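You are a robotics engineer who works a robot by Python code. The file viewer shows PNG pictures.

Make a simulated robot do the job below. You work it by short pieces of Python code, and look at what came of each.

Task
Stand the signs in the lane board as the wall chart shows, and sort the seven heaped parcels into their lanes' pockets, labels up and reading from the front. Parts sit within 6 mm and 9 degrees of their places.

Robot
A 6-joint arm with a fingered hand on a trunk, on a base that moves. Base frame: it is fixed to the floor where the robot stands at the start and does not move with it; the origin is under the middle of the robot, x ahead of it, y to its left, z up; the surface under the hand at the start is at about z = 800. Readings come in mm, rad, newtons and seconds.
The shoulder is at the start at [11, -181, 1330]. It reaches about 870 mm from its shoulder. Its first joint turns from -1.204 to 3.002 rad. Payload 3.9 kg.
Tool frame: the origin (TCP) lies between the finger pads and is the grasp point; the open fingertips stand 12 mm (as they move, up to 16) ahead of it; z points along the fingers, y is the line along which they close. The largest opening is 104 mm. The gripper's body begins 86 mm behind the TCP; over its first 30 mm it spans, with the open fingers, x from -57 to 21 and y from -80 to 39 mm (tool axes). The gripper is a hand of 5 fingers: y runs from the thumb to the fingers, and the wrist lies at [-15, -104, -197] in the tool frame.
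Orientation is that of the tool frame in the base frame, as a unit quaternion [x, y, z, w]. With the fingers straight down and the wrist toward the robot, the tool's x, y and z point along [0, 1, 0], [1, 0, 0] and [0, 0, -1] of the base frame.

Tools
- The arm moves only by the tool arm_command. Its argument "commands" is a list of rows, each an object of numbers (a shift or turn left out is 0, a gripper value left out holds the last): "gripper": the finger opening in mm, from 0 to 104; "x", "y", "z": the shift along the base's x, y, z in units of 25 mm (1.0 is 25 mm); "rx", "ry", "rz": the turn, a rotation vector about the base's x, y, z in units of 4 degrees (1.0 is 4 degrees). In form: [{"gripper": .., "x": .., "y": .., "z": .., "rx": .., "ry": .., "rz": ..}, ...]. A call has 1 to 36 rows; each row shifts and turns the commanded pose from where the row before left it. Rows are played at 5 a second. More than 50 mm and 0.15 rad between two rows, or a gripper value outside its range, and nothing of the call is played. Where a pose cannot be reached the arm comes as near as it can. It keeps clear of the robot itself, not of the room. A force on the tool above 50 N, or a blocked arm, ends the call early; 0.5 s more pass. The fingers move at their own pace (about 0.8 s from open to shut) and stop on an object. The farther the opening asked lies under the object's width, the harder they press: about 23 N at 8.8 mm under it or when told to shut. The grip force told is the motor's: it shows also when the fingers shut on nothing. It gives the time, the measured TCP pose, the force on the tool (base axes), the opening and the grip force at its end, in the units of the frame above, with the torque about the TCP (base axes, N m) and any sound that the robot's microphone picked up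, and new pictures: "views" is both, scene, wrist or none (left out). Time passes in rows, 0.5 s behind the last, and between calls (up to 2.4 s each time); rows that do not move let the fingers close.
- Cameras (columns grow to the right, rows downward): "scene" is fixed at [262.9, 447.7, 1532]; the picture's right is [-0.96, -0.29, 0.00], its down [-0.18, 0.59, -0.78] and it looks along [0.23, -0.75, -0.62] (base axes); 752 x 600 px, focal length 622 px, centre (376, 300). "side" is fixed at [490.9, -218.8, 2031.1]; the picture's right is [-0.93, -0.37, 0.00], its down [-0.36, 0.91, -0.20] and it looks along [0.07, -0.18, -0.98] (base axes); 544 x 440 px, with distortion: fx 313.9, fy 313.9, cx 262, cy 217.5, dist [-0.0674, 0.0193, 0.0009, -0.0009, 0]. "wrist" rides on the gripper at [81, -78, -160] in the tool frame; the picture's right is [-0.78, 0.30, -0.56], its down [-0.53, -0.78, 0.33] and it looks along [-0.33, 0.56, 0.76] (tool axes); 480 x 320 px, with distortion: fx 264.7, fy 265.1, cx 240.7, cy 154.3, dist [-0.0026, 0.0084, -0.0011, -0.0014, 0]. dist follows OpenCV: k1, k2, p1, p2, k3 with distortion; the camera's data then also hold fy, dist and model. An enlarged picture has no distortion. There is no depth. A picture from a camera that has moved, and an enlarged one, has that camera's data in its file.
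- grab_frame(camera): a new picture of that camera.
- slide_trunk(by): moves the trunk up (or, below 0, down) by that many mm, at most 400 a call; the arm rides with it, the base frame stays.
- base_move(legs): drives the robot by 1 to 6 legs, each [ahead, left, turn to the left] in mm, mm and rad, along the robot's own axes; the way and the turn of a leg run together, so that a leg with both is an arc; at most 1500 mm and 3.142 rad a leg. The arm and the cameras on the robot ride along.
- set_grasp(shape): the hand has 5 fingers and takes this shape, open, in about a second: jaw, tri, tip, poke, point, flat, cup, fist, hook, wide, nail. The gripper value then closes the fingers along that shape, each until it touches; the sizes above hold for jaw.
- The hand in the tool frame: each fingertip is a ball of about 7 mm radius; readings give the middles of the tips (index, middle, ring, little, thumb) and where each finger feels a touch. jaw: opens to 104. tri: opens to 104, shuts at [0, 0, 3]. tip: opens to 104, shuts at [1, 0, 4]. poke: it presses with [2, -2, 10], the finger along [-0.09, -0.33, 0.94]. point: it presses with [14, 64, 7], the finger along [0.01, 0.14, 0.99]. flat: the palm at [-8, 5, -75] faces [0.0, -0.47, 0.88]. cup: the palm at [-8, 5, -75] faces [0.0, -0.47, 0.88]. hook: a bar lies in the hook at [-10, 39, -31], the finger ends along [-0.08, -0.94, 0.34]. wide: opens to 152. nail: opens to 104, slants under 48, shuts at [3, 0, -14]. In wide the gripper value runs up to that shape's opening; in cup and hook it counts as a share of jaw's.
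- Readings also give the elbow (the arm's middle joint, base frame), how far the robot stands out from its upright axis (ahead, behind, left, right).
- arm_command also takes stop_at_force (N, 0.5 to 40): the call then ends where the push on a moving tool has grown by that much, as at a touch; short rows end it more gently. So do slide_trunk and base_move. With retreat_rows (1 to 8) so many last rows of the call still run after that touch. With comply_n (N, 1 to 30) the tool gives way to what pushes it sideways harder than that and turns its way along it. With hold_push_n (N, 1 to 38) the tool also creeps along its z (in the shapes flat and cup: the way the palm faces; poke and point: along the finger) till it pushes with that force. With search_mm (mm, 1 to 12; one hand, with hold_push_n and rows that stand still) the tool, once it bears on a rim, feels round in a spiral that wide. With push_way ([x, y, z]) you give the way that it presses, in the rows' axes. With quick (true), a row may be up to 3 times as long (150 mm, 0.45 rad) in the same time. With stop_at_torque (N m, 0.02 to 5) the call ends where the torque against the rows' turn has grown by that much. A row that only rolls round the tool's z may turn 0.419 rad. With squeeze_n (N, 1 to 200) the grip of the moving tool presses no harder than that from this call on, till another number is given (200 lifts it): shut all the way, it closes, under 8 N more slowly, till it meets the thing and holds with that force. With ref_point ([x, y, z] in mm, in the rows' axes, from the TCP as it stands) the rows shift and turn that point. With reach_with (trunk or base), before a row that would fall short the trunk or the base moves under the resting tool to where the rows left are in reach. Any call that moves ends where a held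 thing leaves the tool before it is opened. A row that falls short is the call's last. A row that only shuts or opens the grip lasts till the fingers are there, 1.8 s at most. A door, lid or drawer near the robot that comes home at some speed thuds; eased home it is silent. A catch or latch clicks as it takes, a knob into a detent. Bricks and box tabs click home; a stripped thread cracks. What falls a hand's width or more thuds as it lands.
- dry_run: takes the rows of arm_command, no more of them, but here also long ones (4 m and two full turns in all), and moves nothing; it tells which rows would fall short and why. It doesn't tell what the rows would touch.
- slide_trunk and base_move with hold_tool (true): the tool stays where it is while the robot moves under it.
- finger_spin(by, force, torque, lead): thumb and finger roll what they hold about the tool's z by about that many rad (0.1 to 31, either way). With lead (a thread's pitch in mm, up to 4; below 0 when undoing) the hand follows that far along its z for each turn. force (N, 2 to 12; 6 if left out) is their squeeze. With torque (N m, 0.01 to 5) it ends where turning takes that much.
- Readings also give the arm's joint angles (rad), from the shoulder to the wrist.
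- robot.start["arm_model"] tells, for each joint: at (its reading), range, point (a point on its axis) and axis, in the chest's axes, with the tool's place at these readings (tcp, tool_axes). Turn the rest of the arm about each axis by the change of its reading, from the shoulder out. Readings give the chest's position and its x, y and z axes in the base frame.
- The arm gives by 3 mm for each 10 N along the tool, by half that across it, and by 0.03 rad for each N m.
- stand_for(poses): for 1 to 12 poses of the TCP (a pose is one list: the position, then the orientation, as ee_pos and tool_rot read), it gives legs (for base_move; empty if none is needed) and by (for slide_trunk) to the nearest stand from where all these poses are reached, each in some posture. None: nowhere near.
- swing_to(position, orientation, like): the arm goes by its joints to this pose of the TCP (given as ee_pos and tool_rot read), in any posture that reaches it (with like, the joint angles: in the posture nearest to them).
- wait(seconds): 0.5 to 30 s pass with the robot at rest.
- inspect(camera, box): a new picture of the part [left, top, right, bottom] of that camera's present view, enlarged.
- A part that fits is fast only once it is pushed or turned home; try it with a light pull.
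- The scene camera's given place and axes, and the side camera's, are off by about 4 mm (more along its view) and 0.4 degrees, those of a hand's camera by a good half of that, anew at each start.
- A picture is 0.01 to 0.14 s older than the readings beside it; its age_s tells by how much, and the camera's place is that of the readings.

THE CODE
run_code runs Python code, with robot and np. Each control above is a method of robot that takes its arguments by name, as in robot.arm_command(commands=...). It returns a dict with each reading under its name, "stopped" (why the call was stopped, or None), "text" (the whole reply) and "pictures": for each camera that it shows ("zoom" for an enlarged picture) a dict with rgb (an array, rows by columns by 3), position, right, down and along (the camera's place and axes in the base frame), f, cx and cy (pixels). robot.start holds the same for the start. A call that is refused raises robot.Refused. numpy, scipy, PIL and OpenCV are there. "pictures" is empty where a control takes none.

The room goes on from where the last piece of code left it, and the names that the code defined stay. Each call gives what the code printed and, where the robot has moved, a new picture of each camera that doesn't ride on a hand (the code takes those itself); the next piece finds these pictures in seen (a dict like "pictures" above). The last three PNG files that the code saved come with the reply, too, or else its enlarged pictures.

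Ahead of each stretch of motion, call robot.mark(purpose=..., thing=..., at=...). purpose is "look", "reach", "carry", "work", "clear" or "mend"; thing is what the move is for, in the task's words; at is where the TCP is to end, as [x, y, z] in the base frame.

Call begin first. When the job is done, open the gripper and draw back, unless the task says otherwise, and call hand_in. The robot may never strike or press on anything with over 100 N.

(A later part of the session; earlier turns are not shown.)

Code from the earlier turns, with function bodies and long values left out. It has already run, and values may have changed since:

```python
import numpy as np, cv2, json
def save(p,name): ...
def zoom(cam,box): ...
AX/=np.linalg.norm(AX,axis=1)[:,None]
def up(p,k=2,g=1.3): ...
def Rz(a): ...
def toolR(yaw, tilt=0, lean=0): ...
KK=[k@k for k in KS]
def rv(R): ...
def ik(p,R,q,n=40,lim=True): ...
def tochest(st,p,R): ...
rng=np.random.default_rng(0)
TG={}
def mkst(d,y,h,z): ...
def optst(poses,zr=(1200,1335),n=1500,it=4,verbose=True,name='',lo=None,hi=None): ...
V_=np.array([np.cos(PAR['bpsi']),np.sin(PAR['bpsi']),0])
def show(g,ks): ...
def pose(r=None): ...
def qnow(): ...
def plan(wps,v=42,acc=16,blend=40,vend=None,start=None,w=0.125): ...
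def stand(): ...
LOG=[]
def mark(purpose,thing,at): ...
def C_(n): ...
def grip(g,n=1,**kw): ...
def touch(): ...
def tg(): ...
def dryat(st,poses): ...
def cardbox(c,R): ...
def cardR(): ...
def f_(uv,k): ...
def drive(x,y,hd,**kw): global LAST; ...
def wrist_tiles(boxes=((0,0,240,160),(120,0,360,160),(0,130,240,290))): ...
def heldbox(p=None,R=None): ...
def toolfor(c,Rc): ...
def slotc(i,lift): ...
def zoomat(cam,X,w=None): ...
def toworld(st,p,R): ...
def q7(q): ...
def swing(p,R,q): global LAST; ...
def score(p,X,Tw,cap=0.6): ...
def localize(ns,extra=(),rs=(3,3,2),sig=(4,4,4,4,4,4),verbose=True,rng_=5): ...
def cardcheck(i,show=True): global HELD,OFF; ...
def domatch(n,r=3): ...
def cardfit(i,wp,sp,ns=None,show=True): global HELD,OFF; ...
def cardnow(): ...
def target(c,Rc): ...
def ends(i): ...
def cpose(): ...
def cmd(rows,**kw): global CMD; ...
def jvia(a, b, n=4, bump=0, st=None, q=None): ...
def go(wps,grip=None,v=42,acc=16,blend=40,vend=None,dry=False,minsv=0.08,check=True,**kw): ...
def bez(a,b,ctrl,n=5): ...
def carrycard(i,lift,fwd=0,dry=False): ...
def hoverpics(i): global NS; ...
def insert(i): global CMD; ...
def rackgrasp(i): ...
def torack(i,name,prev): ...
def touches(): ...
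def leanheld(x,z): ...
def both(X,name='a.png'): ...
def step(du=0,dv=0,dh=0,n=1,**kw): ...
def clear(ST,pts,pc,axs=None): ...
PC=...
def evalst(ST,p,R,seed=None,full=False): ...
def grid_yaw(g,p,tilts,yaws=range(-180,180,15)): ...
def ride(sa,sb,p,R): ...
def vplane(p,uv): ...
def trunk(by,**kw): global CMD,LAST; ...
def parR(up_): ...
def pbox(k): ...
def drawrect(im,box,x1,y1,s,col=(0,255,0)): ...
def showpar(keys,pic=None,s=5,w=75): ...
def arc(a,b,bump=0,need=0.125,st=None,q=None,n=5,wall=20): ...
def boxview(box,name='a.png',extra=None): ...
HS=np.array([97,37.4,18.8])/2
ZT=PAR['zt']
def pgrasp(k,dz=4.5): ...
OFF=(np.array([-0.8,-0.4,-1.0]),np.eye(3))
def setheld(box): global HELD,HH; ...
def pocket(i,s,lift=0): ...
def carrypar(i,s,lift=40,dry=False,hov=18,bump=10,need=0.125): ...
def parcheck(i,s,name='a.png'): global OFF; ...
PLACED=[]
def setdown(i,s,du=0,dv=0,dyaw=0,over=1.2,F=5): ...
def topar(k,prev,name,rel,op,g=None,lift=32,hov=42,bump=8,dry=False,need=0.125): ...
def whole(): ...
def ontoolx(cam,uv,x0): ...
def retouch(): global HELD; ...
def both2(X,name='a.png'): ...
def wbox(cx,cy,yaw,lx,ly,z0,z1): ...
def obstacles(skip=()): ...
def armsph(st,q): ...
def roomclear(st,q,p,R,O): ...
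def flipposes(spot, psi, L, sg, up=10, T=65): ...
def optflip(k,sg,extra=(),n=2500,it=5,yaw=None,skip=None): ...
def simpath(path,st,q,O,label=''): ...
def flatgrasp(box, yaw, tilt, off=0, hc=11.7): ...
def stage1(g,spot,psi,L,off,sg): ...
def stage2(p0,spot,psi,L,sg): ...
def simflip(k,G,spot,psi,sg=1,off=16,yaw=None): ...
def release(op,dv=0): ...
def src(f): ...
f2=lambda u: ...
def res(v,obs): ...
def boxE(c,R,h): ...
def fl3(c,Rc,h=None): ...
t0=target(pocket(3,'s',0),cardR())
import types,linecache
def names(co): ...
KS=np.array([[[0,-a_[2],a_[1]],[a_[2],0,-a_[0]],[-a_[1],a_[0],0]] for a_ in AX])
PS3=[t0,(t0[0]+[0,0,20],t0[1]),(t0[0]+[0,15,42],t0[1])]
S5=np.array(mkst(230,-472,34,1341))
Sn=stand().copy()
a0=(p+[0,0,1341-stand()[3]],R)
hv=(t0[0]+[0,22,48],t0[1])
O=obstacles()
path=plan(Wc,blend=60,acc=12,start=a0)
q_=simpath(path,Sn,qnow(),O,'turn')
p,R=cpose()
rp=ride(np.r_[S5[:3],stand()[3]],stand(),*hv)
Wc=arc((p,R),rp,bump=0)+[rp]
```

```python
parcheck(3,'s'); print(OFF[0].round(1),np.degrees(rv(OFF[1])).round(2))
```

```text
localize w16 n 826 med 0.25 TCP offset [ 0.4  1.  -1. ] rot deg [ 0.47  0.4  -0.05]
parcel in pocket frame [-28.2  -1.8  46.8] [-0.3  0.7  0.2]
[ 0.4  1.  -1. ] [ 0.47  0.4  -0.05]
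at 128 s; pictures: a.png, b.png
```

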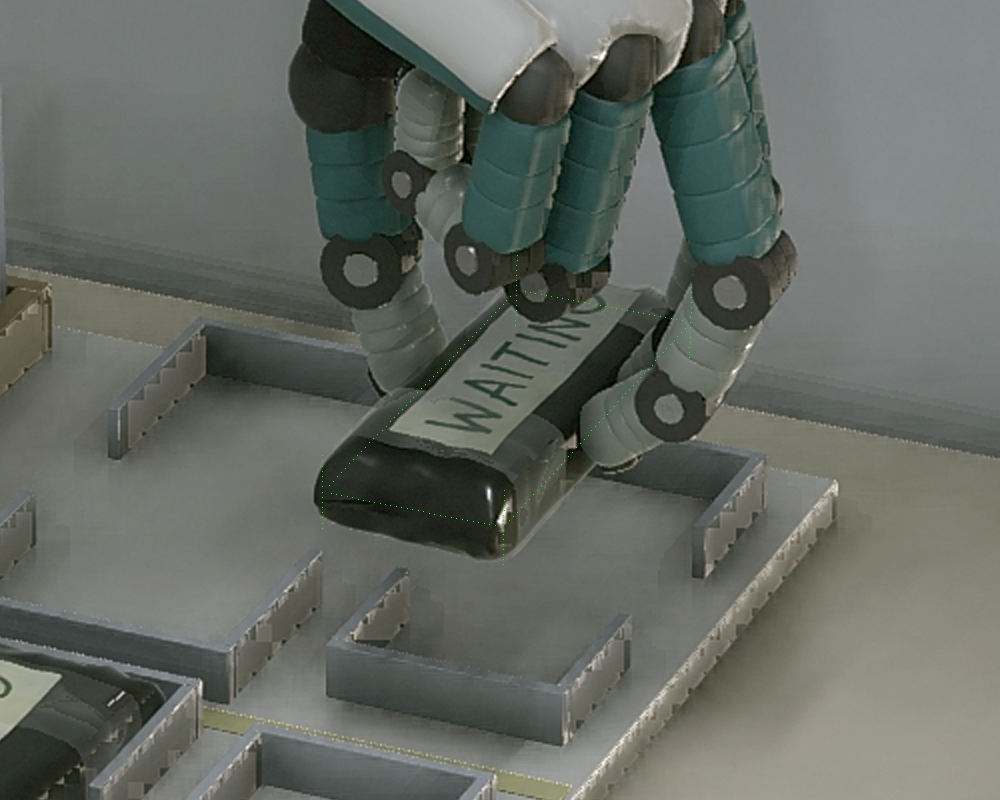

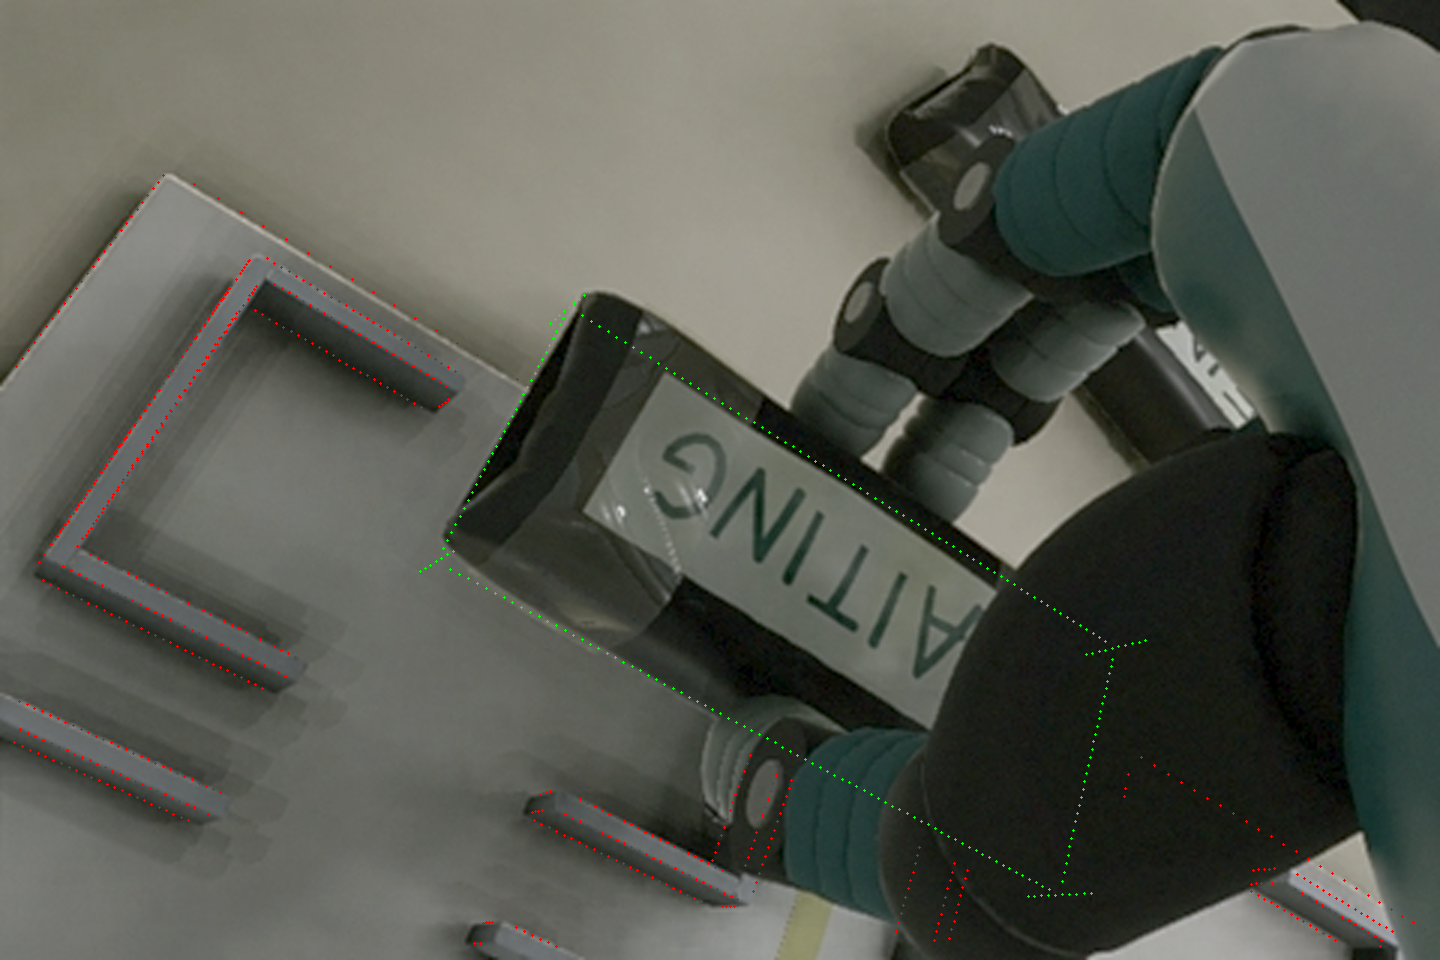

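```python
c,Rc=cardnow(); p_,R_=pose(); pt=p_+OFF[0]; Rt=OFF[1]@R_
HELD=(Rt.T@(c-0.8*V_-pt),Rt.T@Rz(-1.0)@Rc)
t1=target(pocket(3,'s',17),cardR())
go([(t1[0]+[0,2,14],t1[1]),t1],blend=10,vend=9,acc=12); touch()
parcheck(3,'s')
```

```text
track n=4 err 0.000 sv 0.18 jm 0.15 col 151 wall 34 tab 150 dq 0.06 q end [-0.09  0.99  1.15  1.28 -1.86 -2.8 ]
t 128.8 pos [ 589.3 -861.3  843.8] yaw 173.1 z [ 0.004 -0.002 -1.   ] F [-0.4, -0.8, 0.3] M [0.04, -0.01, 0.01] w 30.5 grip 15.0 chest z 1340.2 
   ['touch: [[8.4, 17.4, 4.7], [-9.2, 17.2, 5.1], -, -, [-0.1, -20.5, 3.7]]', "joints allow a turn about the tool's z of: [1.571, -0.349]"]
   miss [-0.1  1.3  0.7] [ 0.15  0.18 -0.18]
['fingertips: [[7.7, 22.4, 3.8], [-8.2, 20.5, 4.5], [-24.5, -4.2, -65.0], [-37.7, -6.2, -69.8], [0.3, -24.7, 2.9]]', 'touch: [[8.4, 17.4, 4.7], [-9.2, 17.2, 5.1], -, -, [-0.1, -20.5, 3.7]]']
localize w17 n 881 med 0.39 TCP offset [-0.7  2.1 -0.9] rot deg [ 0.59  0.07 -0.13]
parcel in pocket frame [-2.3 -1.5 17.8] [ 0.1  0.3 -0.3]
at 129 s; pictures: scene, side, a.png, b.png
```

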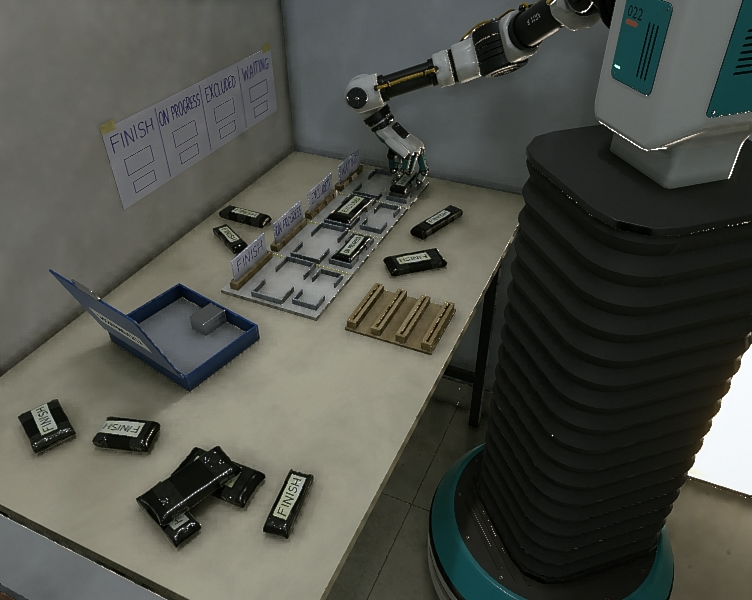

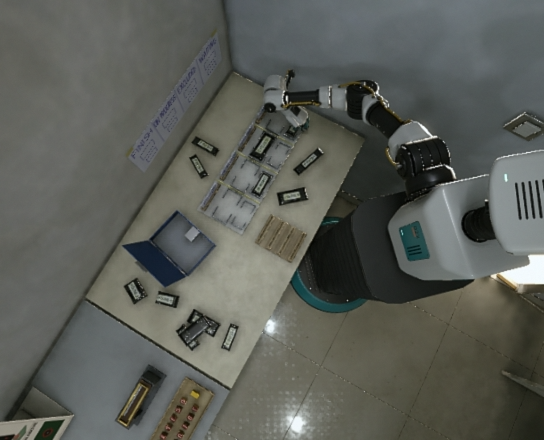

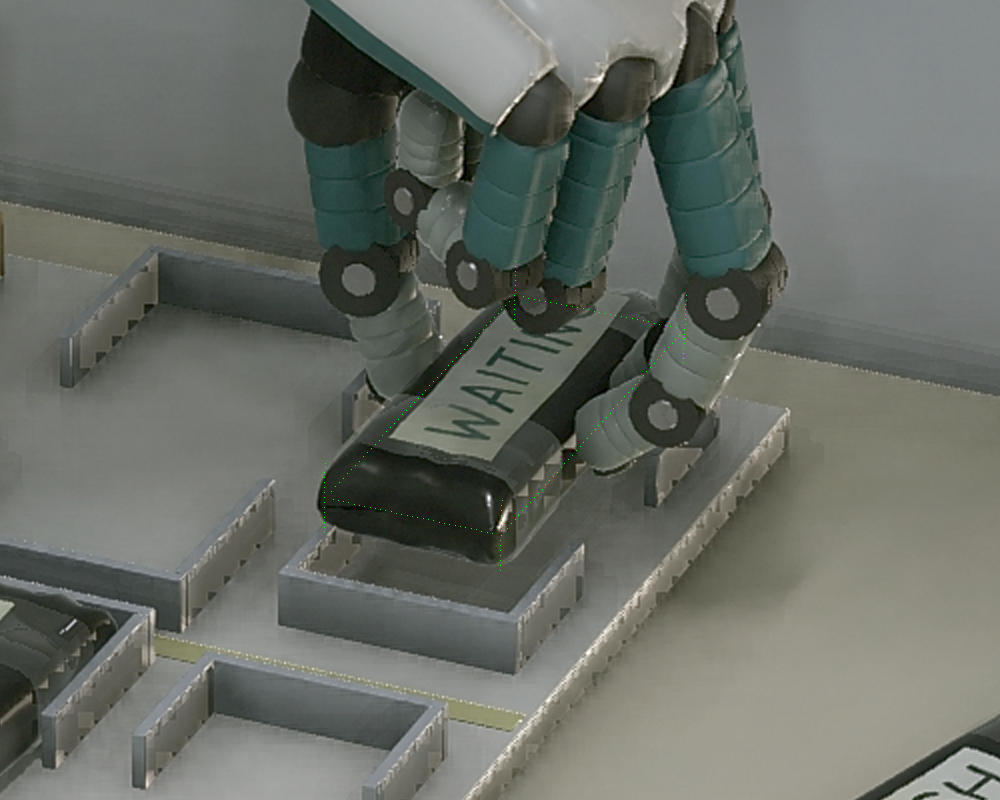

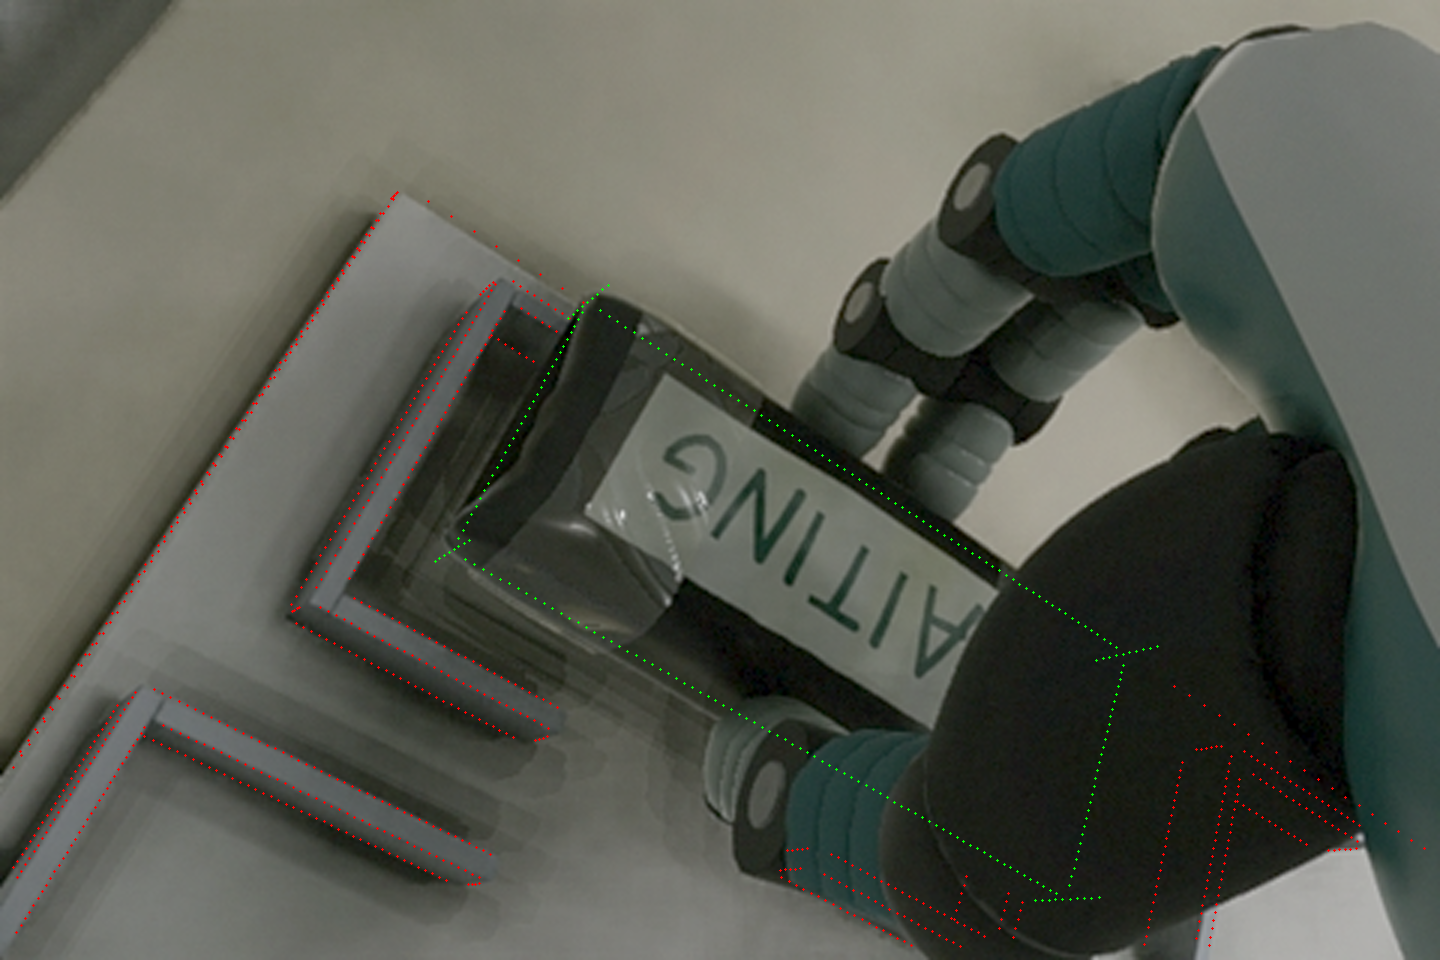

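```python
e=setdown(3,'s',du=-0.8,dv=-0.4); touch()
a=zoomat('scene',pocket(3,'s')); s_=zoomat('side',pocket(3,'s')); w=zoom('wrist',[90,100,330,270])
save(np.hstack([up(a,2,1.8)[250:890,300:1200],up(w,2,1.8)]),'a.png')
```

```text
t 130.5 pos [ 590.6 -864.   827. ] yaw 173.5 z [ 0.004 -0.007 -1.   ] F [-0.5, 0.7, 1.4] M [-0.01, 0.01, -0.02] w 30.1 grip 15.1 chest z 1340.2 STOP stopped in row 4: the force on the tool changed by as much as was asked; the commanded pose now lies on the row's line, as far along as the tool got
   ['touch: [[8.1, 17.2, 3.8], [-9.2, 16.4, 4.8], -, -, [-1.1, -19.9, 4.5]]', "joints allow a turn about the tool's z of: [1.745, -0.175]", "stopped in row 4: the force on the tool changed by as much as was asked; the commanded pose now lies on the row's line, as far along as the tool got"]
   in pocket frame [0.3 0.2 1. ]
['fingertips: [[7.7, 22.4, 3.8], [-8.2, 20.5, 4.5], [-24.5, -4.2, -65.0], [-37.7, -6.2, -69.8], [-1.3, -24.8, 2.9]]', 'touch: [[8.1, 17.2, 3.8], [-9.2, 16.4, 4.8], -, -, [-1.1, -19.9, 4.5]]']
at 131 s; pictures: scene, side, a.png
```

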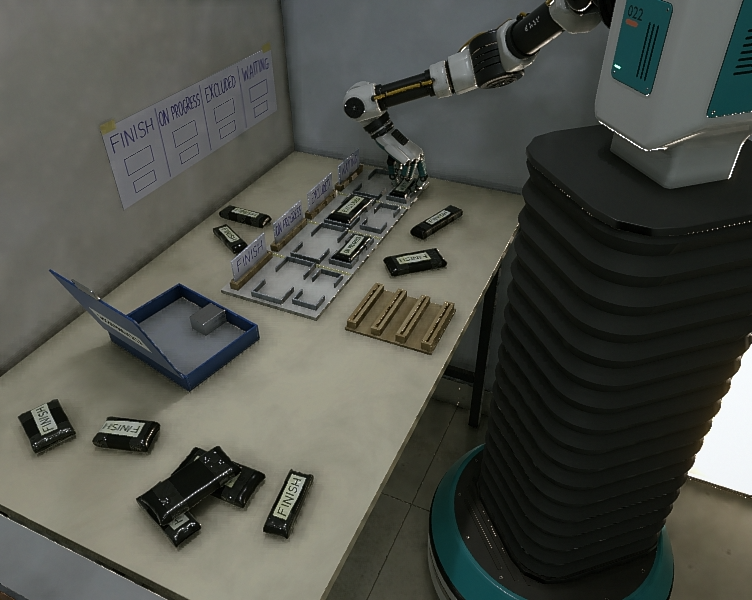

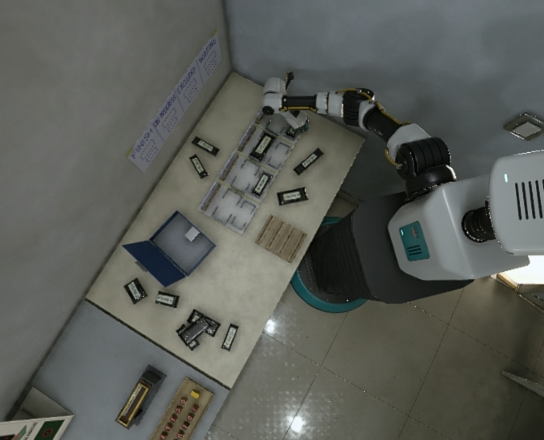

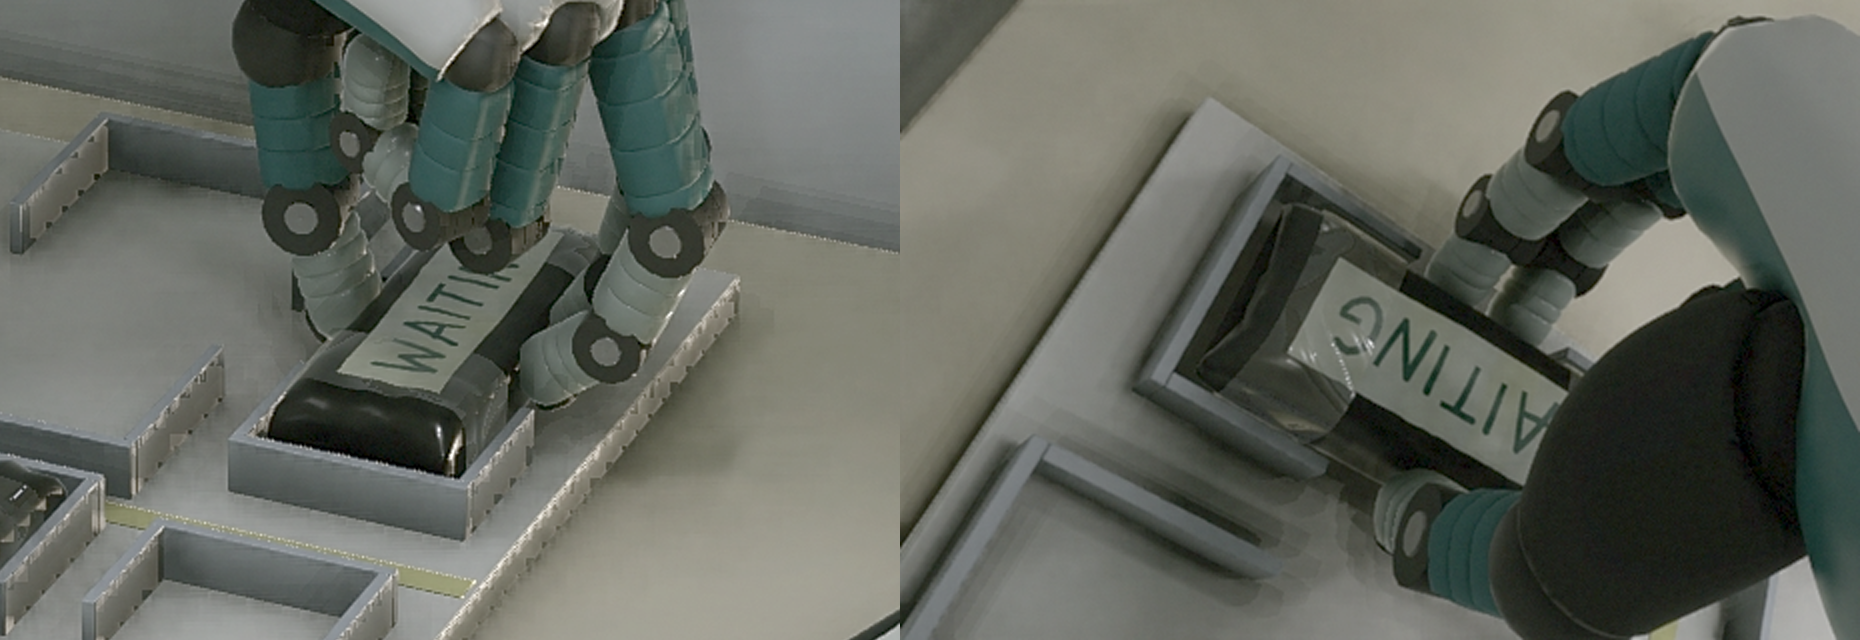

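```python
st=stand(); Gn=((416+0.127*st[1]-st[0])/1.008,st[1],st[2],st[3]); print(np.round(Gn))
TG['FIb']=pgrasp('FIb'); TG['FIb_r']=(TG['FIb'][0],Rz(180)@TG['FIb'][1])
show(Gn,['FIb','FIb_r','big0','big0_r'])
for zr in ((1341,1341.1),):
    for ks in (['FIb','big0'],['FIb_r','big0_r'],['FIb'],['big0','Xb'],['WAb'],['big3'],['FIs_r','small0_r'],['FIs'],['small0'],['big1'],['big1_r']):
        optst(ks,zr=zr,name=str(ks),n=800)
save(showpar(['FIb','Xb']),'a.png')
```

```text
[ 232. -471.   34. 1340.]
stand [[ 123. -471.   34. 1340.]]
  FIb [2.57] [-0.32  0.7   1.9   1.31 -1.4  -1.44] jm 0.61 sv 0.33 col 108 wall 58 tab 124 en 0.000
  FIb_r [-0.9] [-0.33 -0.15  1.85 -0.78 -1.5   1.56] jm 0.25 sv 0.45 col -83 wall 238 tab 124 en 0.000
  big0 [-0.22] [ 0.26  0.04  1.29 -0.43 -1.08  0.84] jm 0.44 sv 0.43 col -14 wall 306 tab 131 en 0.000
  big0_r [-1.] [ 1.06  0.18  0.1   0.37 -1.73 -2.69] jm 0.07 sv 0.06 col 104 wall 350 tab 157 en 0.224
['FIb', 'big0'] [([319.0, -504.0, 42.0, 1341.0], 2.56), ([316.0, -512.0, 43.0, 1341.0], 2.53), ([318.0, -516.0, 43.0, 1341.0], 2.52)]
['FIb_r', 'big0_r'] [([225.0, -402.0, 64.0, 1341.0], 1.37), ([225.0, -395.0, 62.0, 1341.0], 1.36), ([225.0, -387.0, 60.0, 1341.0], 1.36)]
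['FIb'] [([279.0, -560.0, 34.0, 1341.0], 3.35), ([279.0, -560.0, 34.0, 1341.0], 3.34), ([269.0, -549.0, 33.0, 1341.0], 3.32)]
['big0', 'Xb'] [([321.0, -205.0, 47.0, 1341.0], 1.94), ([351.0, -165.0, 43.0, 1341.0], 1.9), ([345.0, -168.0, 43.0, 1341.0], 1.88)]
['WAb'] [([281.0, 105.0, 22.0, 1341.0], 3.45), ([287.0, 90.0, 25.0, 1341.0], 3.41), ([285.0, 125.0, 20.0, 1341.0], 3.39)]
['big3'] [([225.0, -394.0, -10.0, 1341.0], 1.8), ([225.0, -392.0, -9.0, 1341.0], 1.8), ([226.0, -380.0, -7.0, 1341.0], 1.8)]
['FIs_r', 'small0_r'] [([225.0, -321.0, 52.0, 1341.0], 2.01), ([231.0, -316.0, 52.0, 1341.0], 1.98), ([225.0, -332.0, 55.0, 1341.0], 1.95)]
['FIs'] [([235.0, -27.0, 86.0, 1341.0], 1.87), ([240.0, -79.0, 91.0, 1341.0], 1.85), ([244.0, -47.0, 88.0, 1341.0], 1.84)]
['small0'] [([339.0, -445.0, 51.0, 1341.0], 3.6), ([340.0, -453.0, 51.0, 1341.0], 3.6), ([341.0, -409.0, 48.0, 1341.0], 3.6)]
['big1'] [([269.0, -560.0, 47.0, 1341.0], 3.6), ([273.0, -560.0, 47.0, 1341.0], 3.6), ([273.0, -560.0, 48.0, 1341.0], 3.59)]
['big1_r'] [([225.0, -511.0, 62.0, 1341.0], 1.41), ([225.0, -506.0, 62.0, 1341.0], 1.41), ([225.0, -518.0, 63.0, 1341.0], 1.41)]
at 131 s; pictures: a.png
```

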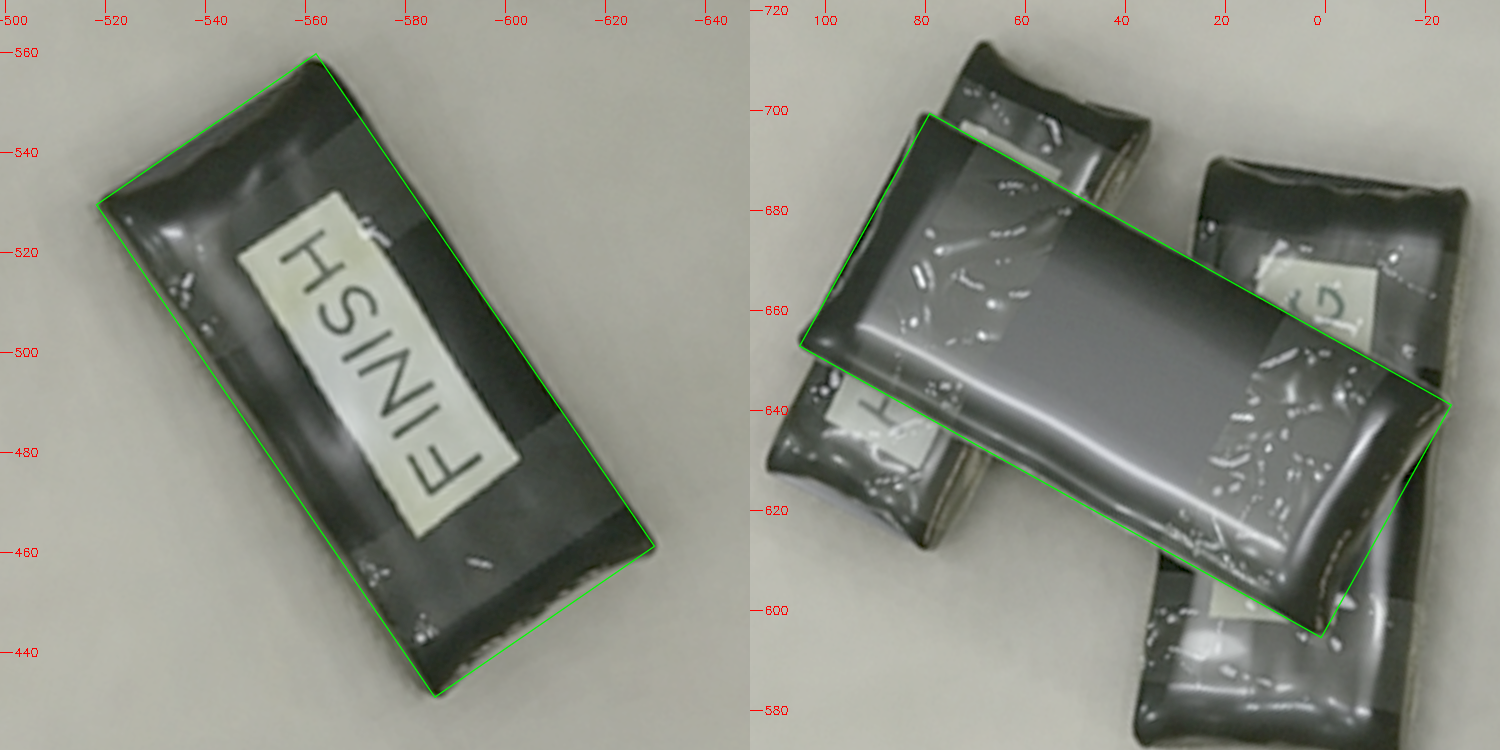

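```python
def flip2(spot,psi,sg,TS=66,arm=102):
    xh=toolR(psi)[:,0]*sg; s=np.array([spot[0],spot[1],ZT])
    return [(s+xh*25+[0,0,arm+5],toolR(psi,sg*TS)),(s+xh*72+[0,0,78],toolR(psi,sg*42)),(s+xh*arm+[0,0,14],toolR(psi,sg*12)),(s+xh*60+[0,0,15],toolR(psi))]
def optflip2(sg,extra=(),TF=35,z=1341,n=2000,it=5,TS=66):
    yaw=PC['Xb'][3]; pk=(pbox('Xb')[0]-sg*42*toolR(yaw)[:,0]+[0,0,4],toolR(yaw,-sg*TF))
    lo=np.array([225,-560,-10,480,-270 if sg>0 else -150,-40]); hi=np.array([520,200,95,650,-190 if sg>0 else -70,70]); G=rng.uniform(lo,hi,(n*2,6))
    for j in range(it):
        S=np.array([mkst(g[0],g[1],g[2],z) for g in G]); s=np.full(len(G),9.)
        s[np.hypot(S[:,0]-480,S[:,1]-135)<335]=-3; s[(S[:,1]+905+0.127*S[:,0])<335]=-3
        FP=[flip2(g[3:5],g[5],sg,TS) for g in G]
        sets=[(np.tile(p,(len(G),1)),np.tile(R,(len(G),1,1))) for p,R in [pk]+[TG[e] for e in extra]]+[(np.array([f[i][0] for f in FP]),np.array([f[i][1] for f in FP])) for i in range(4)]
        for P_,R_ in sets:
            m=s>(-0.5 if j else -0.99)
            if m.sum()==0: break
            o=evalst(S[m],P_[m],R_[m],full=True); s[m]=np.minimum(s[m],o[0]); s[~m]=np.minimum(s[~m],-1)
        i=np.argsort(-s)[:25]; bG=G[i]; bs=s[i]
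        G=np.clip(np.vstack([bG,np.repeat(bG,n//50,0)+rng.normal(0,1,(25*(n//50),6))*np.array([25,30,6,25,25,8])/(1+j*.6)]),lo,hi)
    print(sg,extra,z,TF,[(g.round().tolist(),round(x,2)) for g,x in zip(bG[[0,10,24]],bs[[0,10,24]])]); return bG[0]
for sg in (1,-1):
    for ex in (('big0',),('big0','big1')):
        optflip2(sg,ex)
print([ (l['t'],l['wrist_force']) for l in LOG[-40:] if 0])
```

```text
1 ('big0',) 1341 35 [([379.0, -340.0, 62.0, 650.0, -260.0, 44.0], 2.01), ([372.0, -351.0, 64.0, 650.0, -249.0, 47.0], 1.99), ([377.0, -342.0, 63.0, 650.0, -262.0, 54.0], 1.98)]
1 ('big0', 'big1') 1341 35 [([370.0, -319.0, 50.0, 650.0, -267.0, 65.0], 1.58), ([383.0, -299.0, 47.0, 650.0, -258.0, 62.0], 1.54), ([381.0, -310.0, 50.0, 630.0, -264.0, 61.0], 1.51)]
-1 ('big0',) 1341 35 [([288.0, 40.0, 27.0, 557.0, -92.0, 50.0], 1.32), ([292.0, 43.0, 27.0, 548.0, -70.0, 50.0], 1.27), ([268.0, 8.0, 29.0, 558.0, -73.0, 37.0], 1.26)]
-1 ('big0', 'big1') 1341 35 [([253.0, -9.0, 28.0, 598.0, -78.0, 70.0], 0.78), ([255.0, -5.0, 28.0, 626.0, -145.0, 49.0], 0.77), ([254.0, -6.0, 27.0, 502.0, -113.0, 70.0], 0.76)]
[]
at 131 s; pictures: none, as the robot has not moved
```

```python
def simflip2(G,spot,psi,TF=35,TS=66,sg=1):
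    st=np.array(mkst(*G)); yaw=PC['Xb'][3]; pk=(pbox('Xb')[0]-sg*42*toolR(yaw)[:,0]+[0,0,4],toolR(yaw,-sg*TF)); O=obstacles(('Xb','FIb'))
    show(G,['big0','big1','big1_r','FIs_r','small0_r','WAb',pk]+flip2(spot,psi,sg,TS)+[(flip2(spot,psi,sg,TS)[-1][0],toolR(psi+180))])
    F=flip2(spot,psi,sg,TS); q=evalst(st[None],*pk)[1][0]
    a=(pk[0]+[0,0,22],pk[1]); b=(F[0][0]+[0,0,22],F[0][1]); Wm=arc(a,b,bump=25,st=st,q=q)
    q=simpath(plan([a]+Wm+[b,F[0]],start=pk,blend=20),st,q,O,'up')
    q=simpath(plan(F[1:3],start=F[0],blend=40),st,q,O,'lay')
simflip2((375,-325,55,1341),(620,-255),45)
simflip2((385,-305,50,1341),(620,-255),50)
```

```text
stand [[  -3. -325.   55. 1341.]]
  big0 [2.42] [-0.16  0.83  1.22  0.27 -0.82  1.17] jm 1.00 sv 0.31 col 127 wall 317 tab 131 en 0.000
  big1 [1.24] [-0.65  1.08  1.2   0.4  -0.43  1.47] jm 0.50 sv 0.16 col 168 wall 237 tab 131 en 0.000
  big1_r [-1.] [ 0.19  0.99  0.76  1.19 -1.85 -2.84] jm 0.16 sv 0.09 col 154 wall 363 tab 171 en 0.416
  FIs_r [-1.] [ 0.82  0.14  0.53  0.25 -0.72 -0.31] jm 0.50 sv 0.14 col 68 wall 560 tab 150 en 0.271
  small0_r [-1.] [ 0.8   0.7   0.13  0.64 -1.81 -2.97] jm 0.03 sv 0.06 col 136 wall 495 tab 141 en 0.254
  WAb [-1.] [ 0.84  0.24  0.47  0.69 -0.84 -0.95] jm 0.43 sv 0.07 col 81 wall 552 tab 131 en 0.076
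   [1.67] [ 0.53  0.03  0.69 -0.86 -0.77  2.18] jm 0.43 sv 0.24 col 23 wall 539 tab 105 en 0.000
   [1.1] [ 0.01  0.14  1.43 -1.12 -1.02  0.22] jm 0.54 sv 0.37 col 12 wall 442 tab 136 en 0.000
   [0.6] [ 0.01  0.11  1.59 -0.69 -1.07  0.13] jm 0.51 sv 0.40 col 2 wall 447 tab 158 en 0.000
   [2.14] [-0.03  0.25  1.6  -0.08 -0.97  0.22] jm 0.65 sv 0.44 col 33 wall 415 tab 123 en 0.000
   [3.16] [-0.08  0.49  1.6   0.35 -0.88  0.24] jm 0.89 sv 0.41 col 72 wall 369 tab 124 en 0.000
   [-1.] [ 0.99  0.26  0.04  0.08 -1.7   3.  ] jm 0.00 sv 0.06 col 102 wall 561 tab 133 en 0.082
arc bow (1.7493888029238984, 25)
up n 20 err 0.000 sv 0.24 jm 0.43 col 2 wall 442 room 11 WAb 2 q [ 0.01  0.14  1.43 -1.12 -1.02  0.22]
lay n 10 err 0.000 sv 0.37 jm 0.51 col 2 wall 415 room 15 table 0 q [-0.03  0.25  1.6  -0.08 -0.97  0.22]
stand [[ -11. -305.   50. 1341.]]
  big0 [2.45] [ 0.02  0.75  1.12  0.25 -0.82  0.98] jm 1.08 sv 0.32 col 115 wall 348 tab 131 en 0.000
  big1 [1.45] [-0.38  1.    1.12  0.53 -0.51  1.07] jm 0.77 sv 0.19 col 153 wall 257 tab 131 en 0.000
  big1_r [-1.] [ 0.46  0.86  0.53  0.85 -1.89 -2.93] jm 0.07 sv 0.05 col 141 wall 399 tab 163 en 0.465
  FIs_r [-1.] [ 1.09  0.09  0.03  0.33 -0.49 -0.49] jm 0.00 sv 0.09 col 101 wall 581 tab 151 en 0.285
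  small0_r [-1.] [ 0.92  0.64  0.03  0.51 -1.76 -3.  ] jm 0.00 sv 0.09 col 137 wall 503 tab 149 en 0.286
  WAb [-1.] [ 0.83  0.19  0.53  0.62 -0.93 -0.93] jm 0.50 sv 0.10 col 74 wall 553 tab 138 en 0.135
   [1.64] [ 0.56 -0.02  0.64 -0.9  -0.72  2.16] jm 0.39 sv 0.21 col 23 wall 547 tab 105 en 0.000
   [0.93] [-0.02  0.13  1.45 -1.11 -0.86  0.15] jm 0.53 sv 0.32 col 9 wall 438 tab 136 en 0.000
   [0.27] [-0.01  0.09  1.63 -0.62 -0.96 -0.03] jm 0.49 sv 0.37 col -5 wall 446 tab 158 en 0.000
   [2.04] [-0.02  0.24  1.61  0.03 -0.95  0.01] jm 0.64 sv 0.44 col 31 wall 419 tab 123 en 0.000
   [3.1] [-0.01  0.47  1.56  0.47 -0.91 -0.  ] jm 0.87 sv 0.40 col 69 wall 382 tab 124 en 0.000
   [-1.] [ 0.93  0.2   0.18 -0.   -1.76  2.92] jm 0.08 sv 0.00 col 88 wall 559 tab 133 en 0.079
arc bow (1.8272145716086168, 75)
up n 20 err 0.000 sv 0.21 jm 0.38 col 2 wall 438 room 11 WAb 2 q [-0.02  0.13  1.45 -1.11 -0.86  0.15]
lay n 10 err 0.000 sv 0.32 jm 0.49 col -4 wall 419 room 15 table 0 q [-0.02  0.24  1.61  0.03 -0.95  0.01]
at 131 s; pictures: none, as the robot has not moved
```

```python
simflip2((388,-330,56,1341),(632,-252),42)
simflip2((390,-335,57,1341),(630,-240),35)
```

```text
stand [[ -17. -330.   56. 1341.]]
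  big0 [2.31] [-0.11  0.83  1.15  0.29 -0.8   1.14] jm 1.04 sv 0.30 col 127 wall 326 tab 131 en 0.000
  big1 [1.24] [-0.59  1.06  1.15  0.46 -0.44  1.38] jm 0.56 sv 0.16 col 166 wall 243 tab 131 en 0.000
  big1_r [-1.] [ 0.69  0.89  0.06  0.69 -1.73 -3.  ] jm 0.00 sv 0.08 col 155 wall 389 tab 160 en 0.479
  FIs_r [-1.] [ 1.03  0.16  0.13  0.35 -0.53 -0.45] jm 0.09 sv 0.05 col 99 wall 572 tab 150 en 0.279
  small0_r [-1.] [ 0.39  0.8   0.78  1.05 -1.93 -2.64] jm 0.08 sv 0.12 col 130 wall 428 tab 154 en 0.248
  WAb [-1.] [ 0.82  0.26  0.53  0.66 -0.91 -0.9 ] jm 0.50 sv 0.10 col 80 wall 545 tab 138 en 0.140
   [1.62] [ 0.58  0.06  0.61 -0.86 -0.74  2.21] jm 0.46 sv 0.21 col 31 wall 539 tab 105 en 0.000
   [1.61] [ 0.1   0.18  1.31 -1.1  -1.06  0.26] jm 0.58 sv 0.37 col 22 wall 460 tab 136 en 0.000
   [1.34] [ 0.09  0.15  1.48 -0.68 -1.09  0.19] jm 0.55 sv 0.41 col 17 wall 462 tab 158 en 0.000
   [2.42] [ 0.05  0.28  1.49 -0.08 -0.96  0.27] jm 0.68 sv 0.44 col 38 wall 431 tab 123 en 0.000
   [3.09] [-0.01  0.5   1.5   0.34 -0.87  0.27] jm 0.90 sv 0.40 col 74 wall 385 tab 124 en 0.000
   [-1.] [ 1.01  0.29  0.03  0.1  -1.71  2.98] jm 0.00 sv 0.06 col 108 wall 557 tab 144 en 0.185
arc bow (2.064685879071363, 0)
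up n 19 err 0.000 sv 0.21 jm 0.46 col 14 wall 459 room 11 WAb 2 q [ 0.1   0.18  1.31 -1.1  -1.06  0.26]
lay n 10 err 0.000 sv 0.37 jm 0.55 col 17 wall 431 room 15 table 0 q [ 0.05  0.28  1.49 -0.08 -0.96  0.27]
stand [[ -20. -335.   57. 1341.]]
  big0 [2.28] [-0.13  0.84  1.15  0.29 -0.8   1.16] jm 1.03 sv 0.30 col 129 wall 324 tab 131 en 0.000
  big1 [1.22] [-0.62  1.07  1.14  0.46 -0.43  1.41] jm 0.54 sv 0.16 col 167 wall 242 tab 131 en 0.000
  big1_r [-1.] [ 0.67  0.9   0.07  0.72 -1.74 -3.  ] jm 0.00 sv 0.08 col 156 wall 388 tab 159 en 0.482
  FIs_r [-1.] [ 1.04  0.17  0.1   0.36 -0.52 -0.45] jm 0.07 sv 0.06 col 101 wall 571 tab 151 en 0.288
  small0_r [-1.] [ 0.73  0.73  0.25  0.74 -1.87 -2.91] jm 0.09 sv 0.03 col 134 wall 486 tab 144 en 0.293
  WAb [-1.] [ 0.81  0.28  0.53  0.67 -0.91 -0.89] jm 0.50 sv 0.10 col 81 wall 543 tab 139 en 0.147
   [1.57] [ 0.59  0.07  0.59 -0.86 -0.74  2.22] jm 0.47 sv 0.20 col 33 wall 538 tab 105 en 0.000
   [1.36] [ 0.21  0.15  1.17 -1.14 -1.17  0.33] jm 0.55 sv 0.38 col 17 wall 483 tab 136 en 0.000
   [1.01] [ 0.2   0.13  1.34 -0.76 -1.16  0.31] jm 0.53 sv 0.41 col 10 wall 483 tab 158 en 0.000
   [2.13] [ 0.14  0.24  1.38 -0.2  -0.99  0.41] jm 0.64 sv 0.43 col 33 wall 462 tab 123 en 0.000
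   [3.25] [ 0.05  0.44  1.44  0.2  -0.9   0.42] jm 0.84 sv 0.42 col 65 wall 408 tab 124 en 0.000
   [-1.] [ 0.78  0.32  0.53  0.26 -1.97 -3.  ] jm 0.00 sv 0.11 col 83 wall 536 tab 152 en 0.237
arc bow (2.029653017374285, 0)
up n 19 err 0.000 sv 0.20 jm 0.47 col 17 wall 483 room 11 WAb 2 q [ 0.21  0.15  1.17 -1.14 -1.17  0.33]
lay n 10 err 0.000 sv 0.38 jm 0.53 col 10 wall 462 room 15 table 0 q [ 0.14  0.24  1.38 -0.2  -0.99  0.41]
at 131 s; pictures: none, as the robot has not moved
```

```python
S6=np.array(mkst(388,-330,56,1341)); PLACED.append((pocket(3,'s'),cardR(),HS))
gF=pgrasp('FIb'); gF=(gF[0]-[0,1,0],gF[1])
topar('FIb','small WAITING parcel','big FINISH parcel',48,72,g=gF,lift=34,dry=True)
O=obstacles(('FIb',)); simpath(go.path[3:],stand(),qnow(),O,'to FIb'); print(np.array([x[0] for x in go.path]).round())
```

```text
arc bow (1.043768680138059, -75)
track n=12 err 0.000 sv 0.17 jm 0.13 col 109 wall 29 tab 124 dq 0.20 q end [-0.32  0.71  1.9   1.31 -1.39 -1.44]
every row is in reach [0.17 0.17 0.18 0.2  0.22 0.24 0.24 0.25 0.25 0.26 0.29 0.32 0.33]
to FIb n 9 err 0.000 sv 0.20 jm 0.15 col 109 wall 29 room 18 table 0 q [-0.32  0.71  1.9   1.31 -1.39 -1.44]
[[ 591. -864.  827.]
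 [ 591. -864.  843.]
 [ 592. -847.  862.]
 [ 594. -806.  865.]
 [ 591. -765.  867.]
 [ 583. -724.  868.]
 [ 569. -685.  868.]
 [ 551. -648.  866.]
 [ 528. -614.  864.]
 [ 506. -587.  861.]
 [ 496. -575.  844.]
 [ 496. -575.  826.]
 [ 496. -575.  817.]]
at 131 s; pictures: scene, side
```

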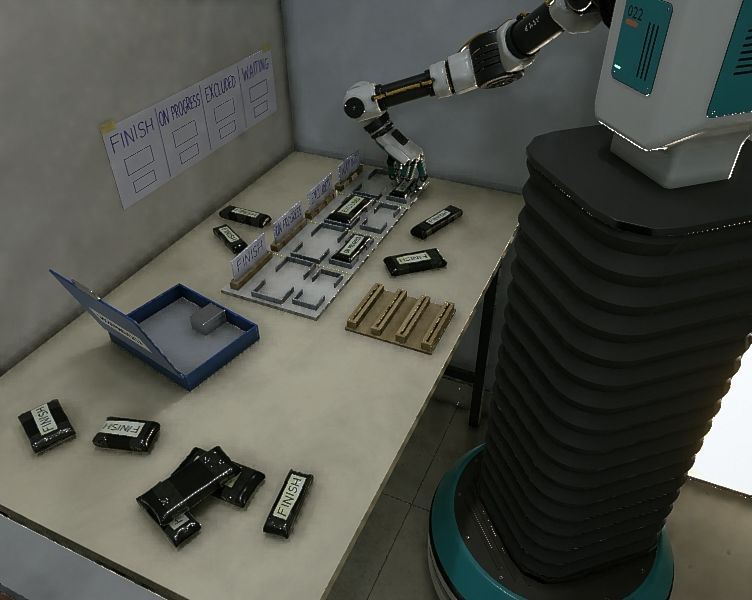

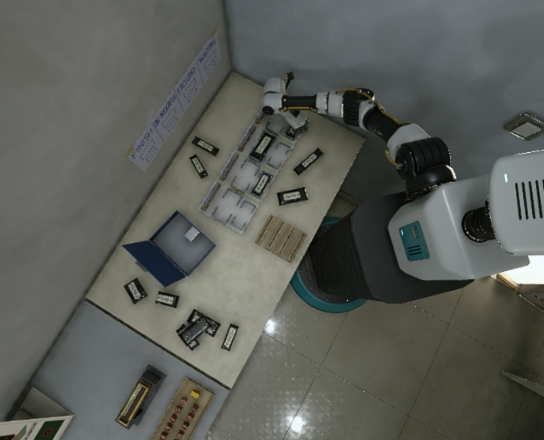

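```python
topar('FIb','small WAITING parcel','big FINISH parcel',48,72,g=gF,lift=36,hov=48)
boxview(pbox('FIb'))
save(up(zoomat('scene',pocket(3,'s')),1,1.8),'b.png')
```

```text
arc bow (1.0359393622827953, -75)
track n=13 err 0.000 sv 0.17 jm 0.13 col 109 wall 26 tab 124 dq 0.18 q end [-0.32  0.71  1.9   1.31 -1.39 -1.44]
every row is in reach [0.17 0.17 0.18 0.2  0.21 0.23 0.24 0.24 0.24 0.25 0.25 0.29 0.32 0.33]
t 131.9 pos [ 590.7 -864.1  827. ] yaw 173.7 z [ 0.007 -0.01  -1.   ] F [0.2, -0.5, 0.3] M [0.02, -0.01, -0.03] w 48.1 grip 0.1 chest z 1340.2 
   ['mean force: [-0.19, -0.04, 0.81]', "joints allow a turn about the tool's z of: [1.745, -0.175]"]
track n=13 err 0.000 sv 0.17 jm 0.13 col 109 wall 26 tab 124 dq 0.18 q end [-0.32  0.71  1.9   1.31 -1.39 -1.44]
t 135.7 pos [ 494.9 -575.   819. ] yaw 124.6 z [-0.004 -0.001 -1.   ] F [0.7, -0.2, 0.3] M [0.01, 0.03, 0.02] w 71.2 grip 0.0 chest z 1341.2 
   ["joints allow a turn about the tool's z of: [2.269, -0.698]"]
   miss [-0.6  0.   1.8] [-0.07  0.22  0.05]
['fingertips: [[8.4, 42.2, 3.7], [-9.2, 43.3, 4.8], [-25.7, -7.4, -56.0], [-36.5, -9.4, -62.3], [0.0, -44.7, 3.3]]']
at 136 s; pictures: scene, side, a.png, b.png
```

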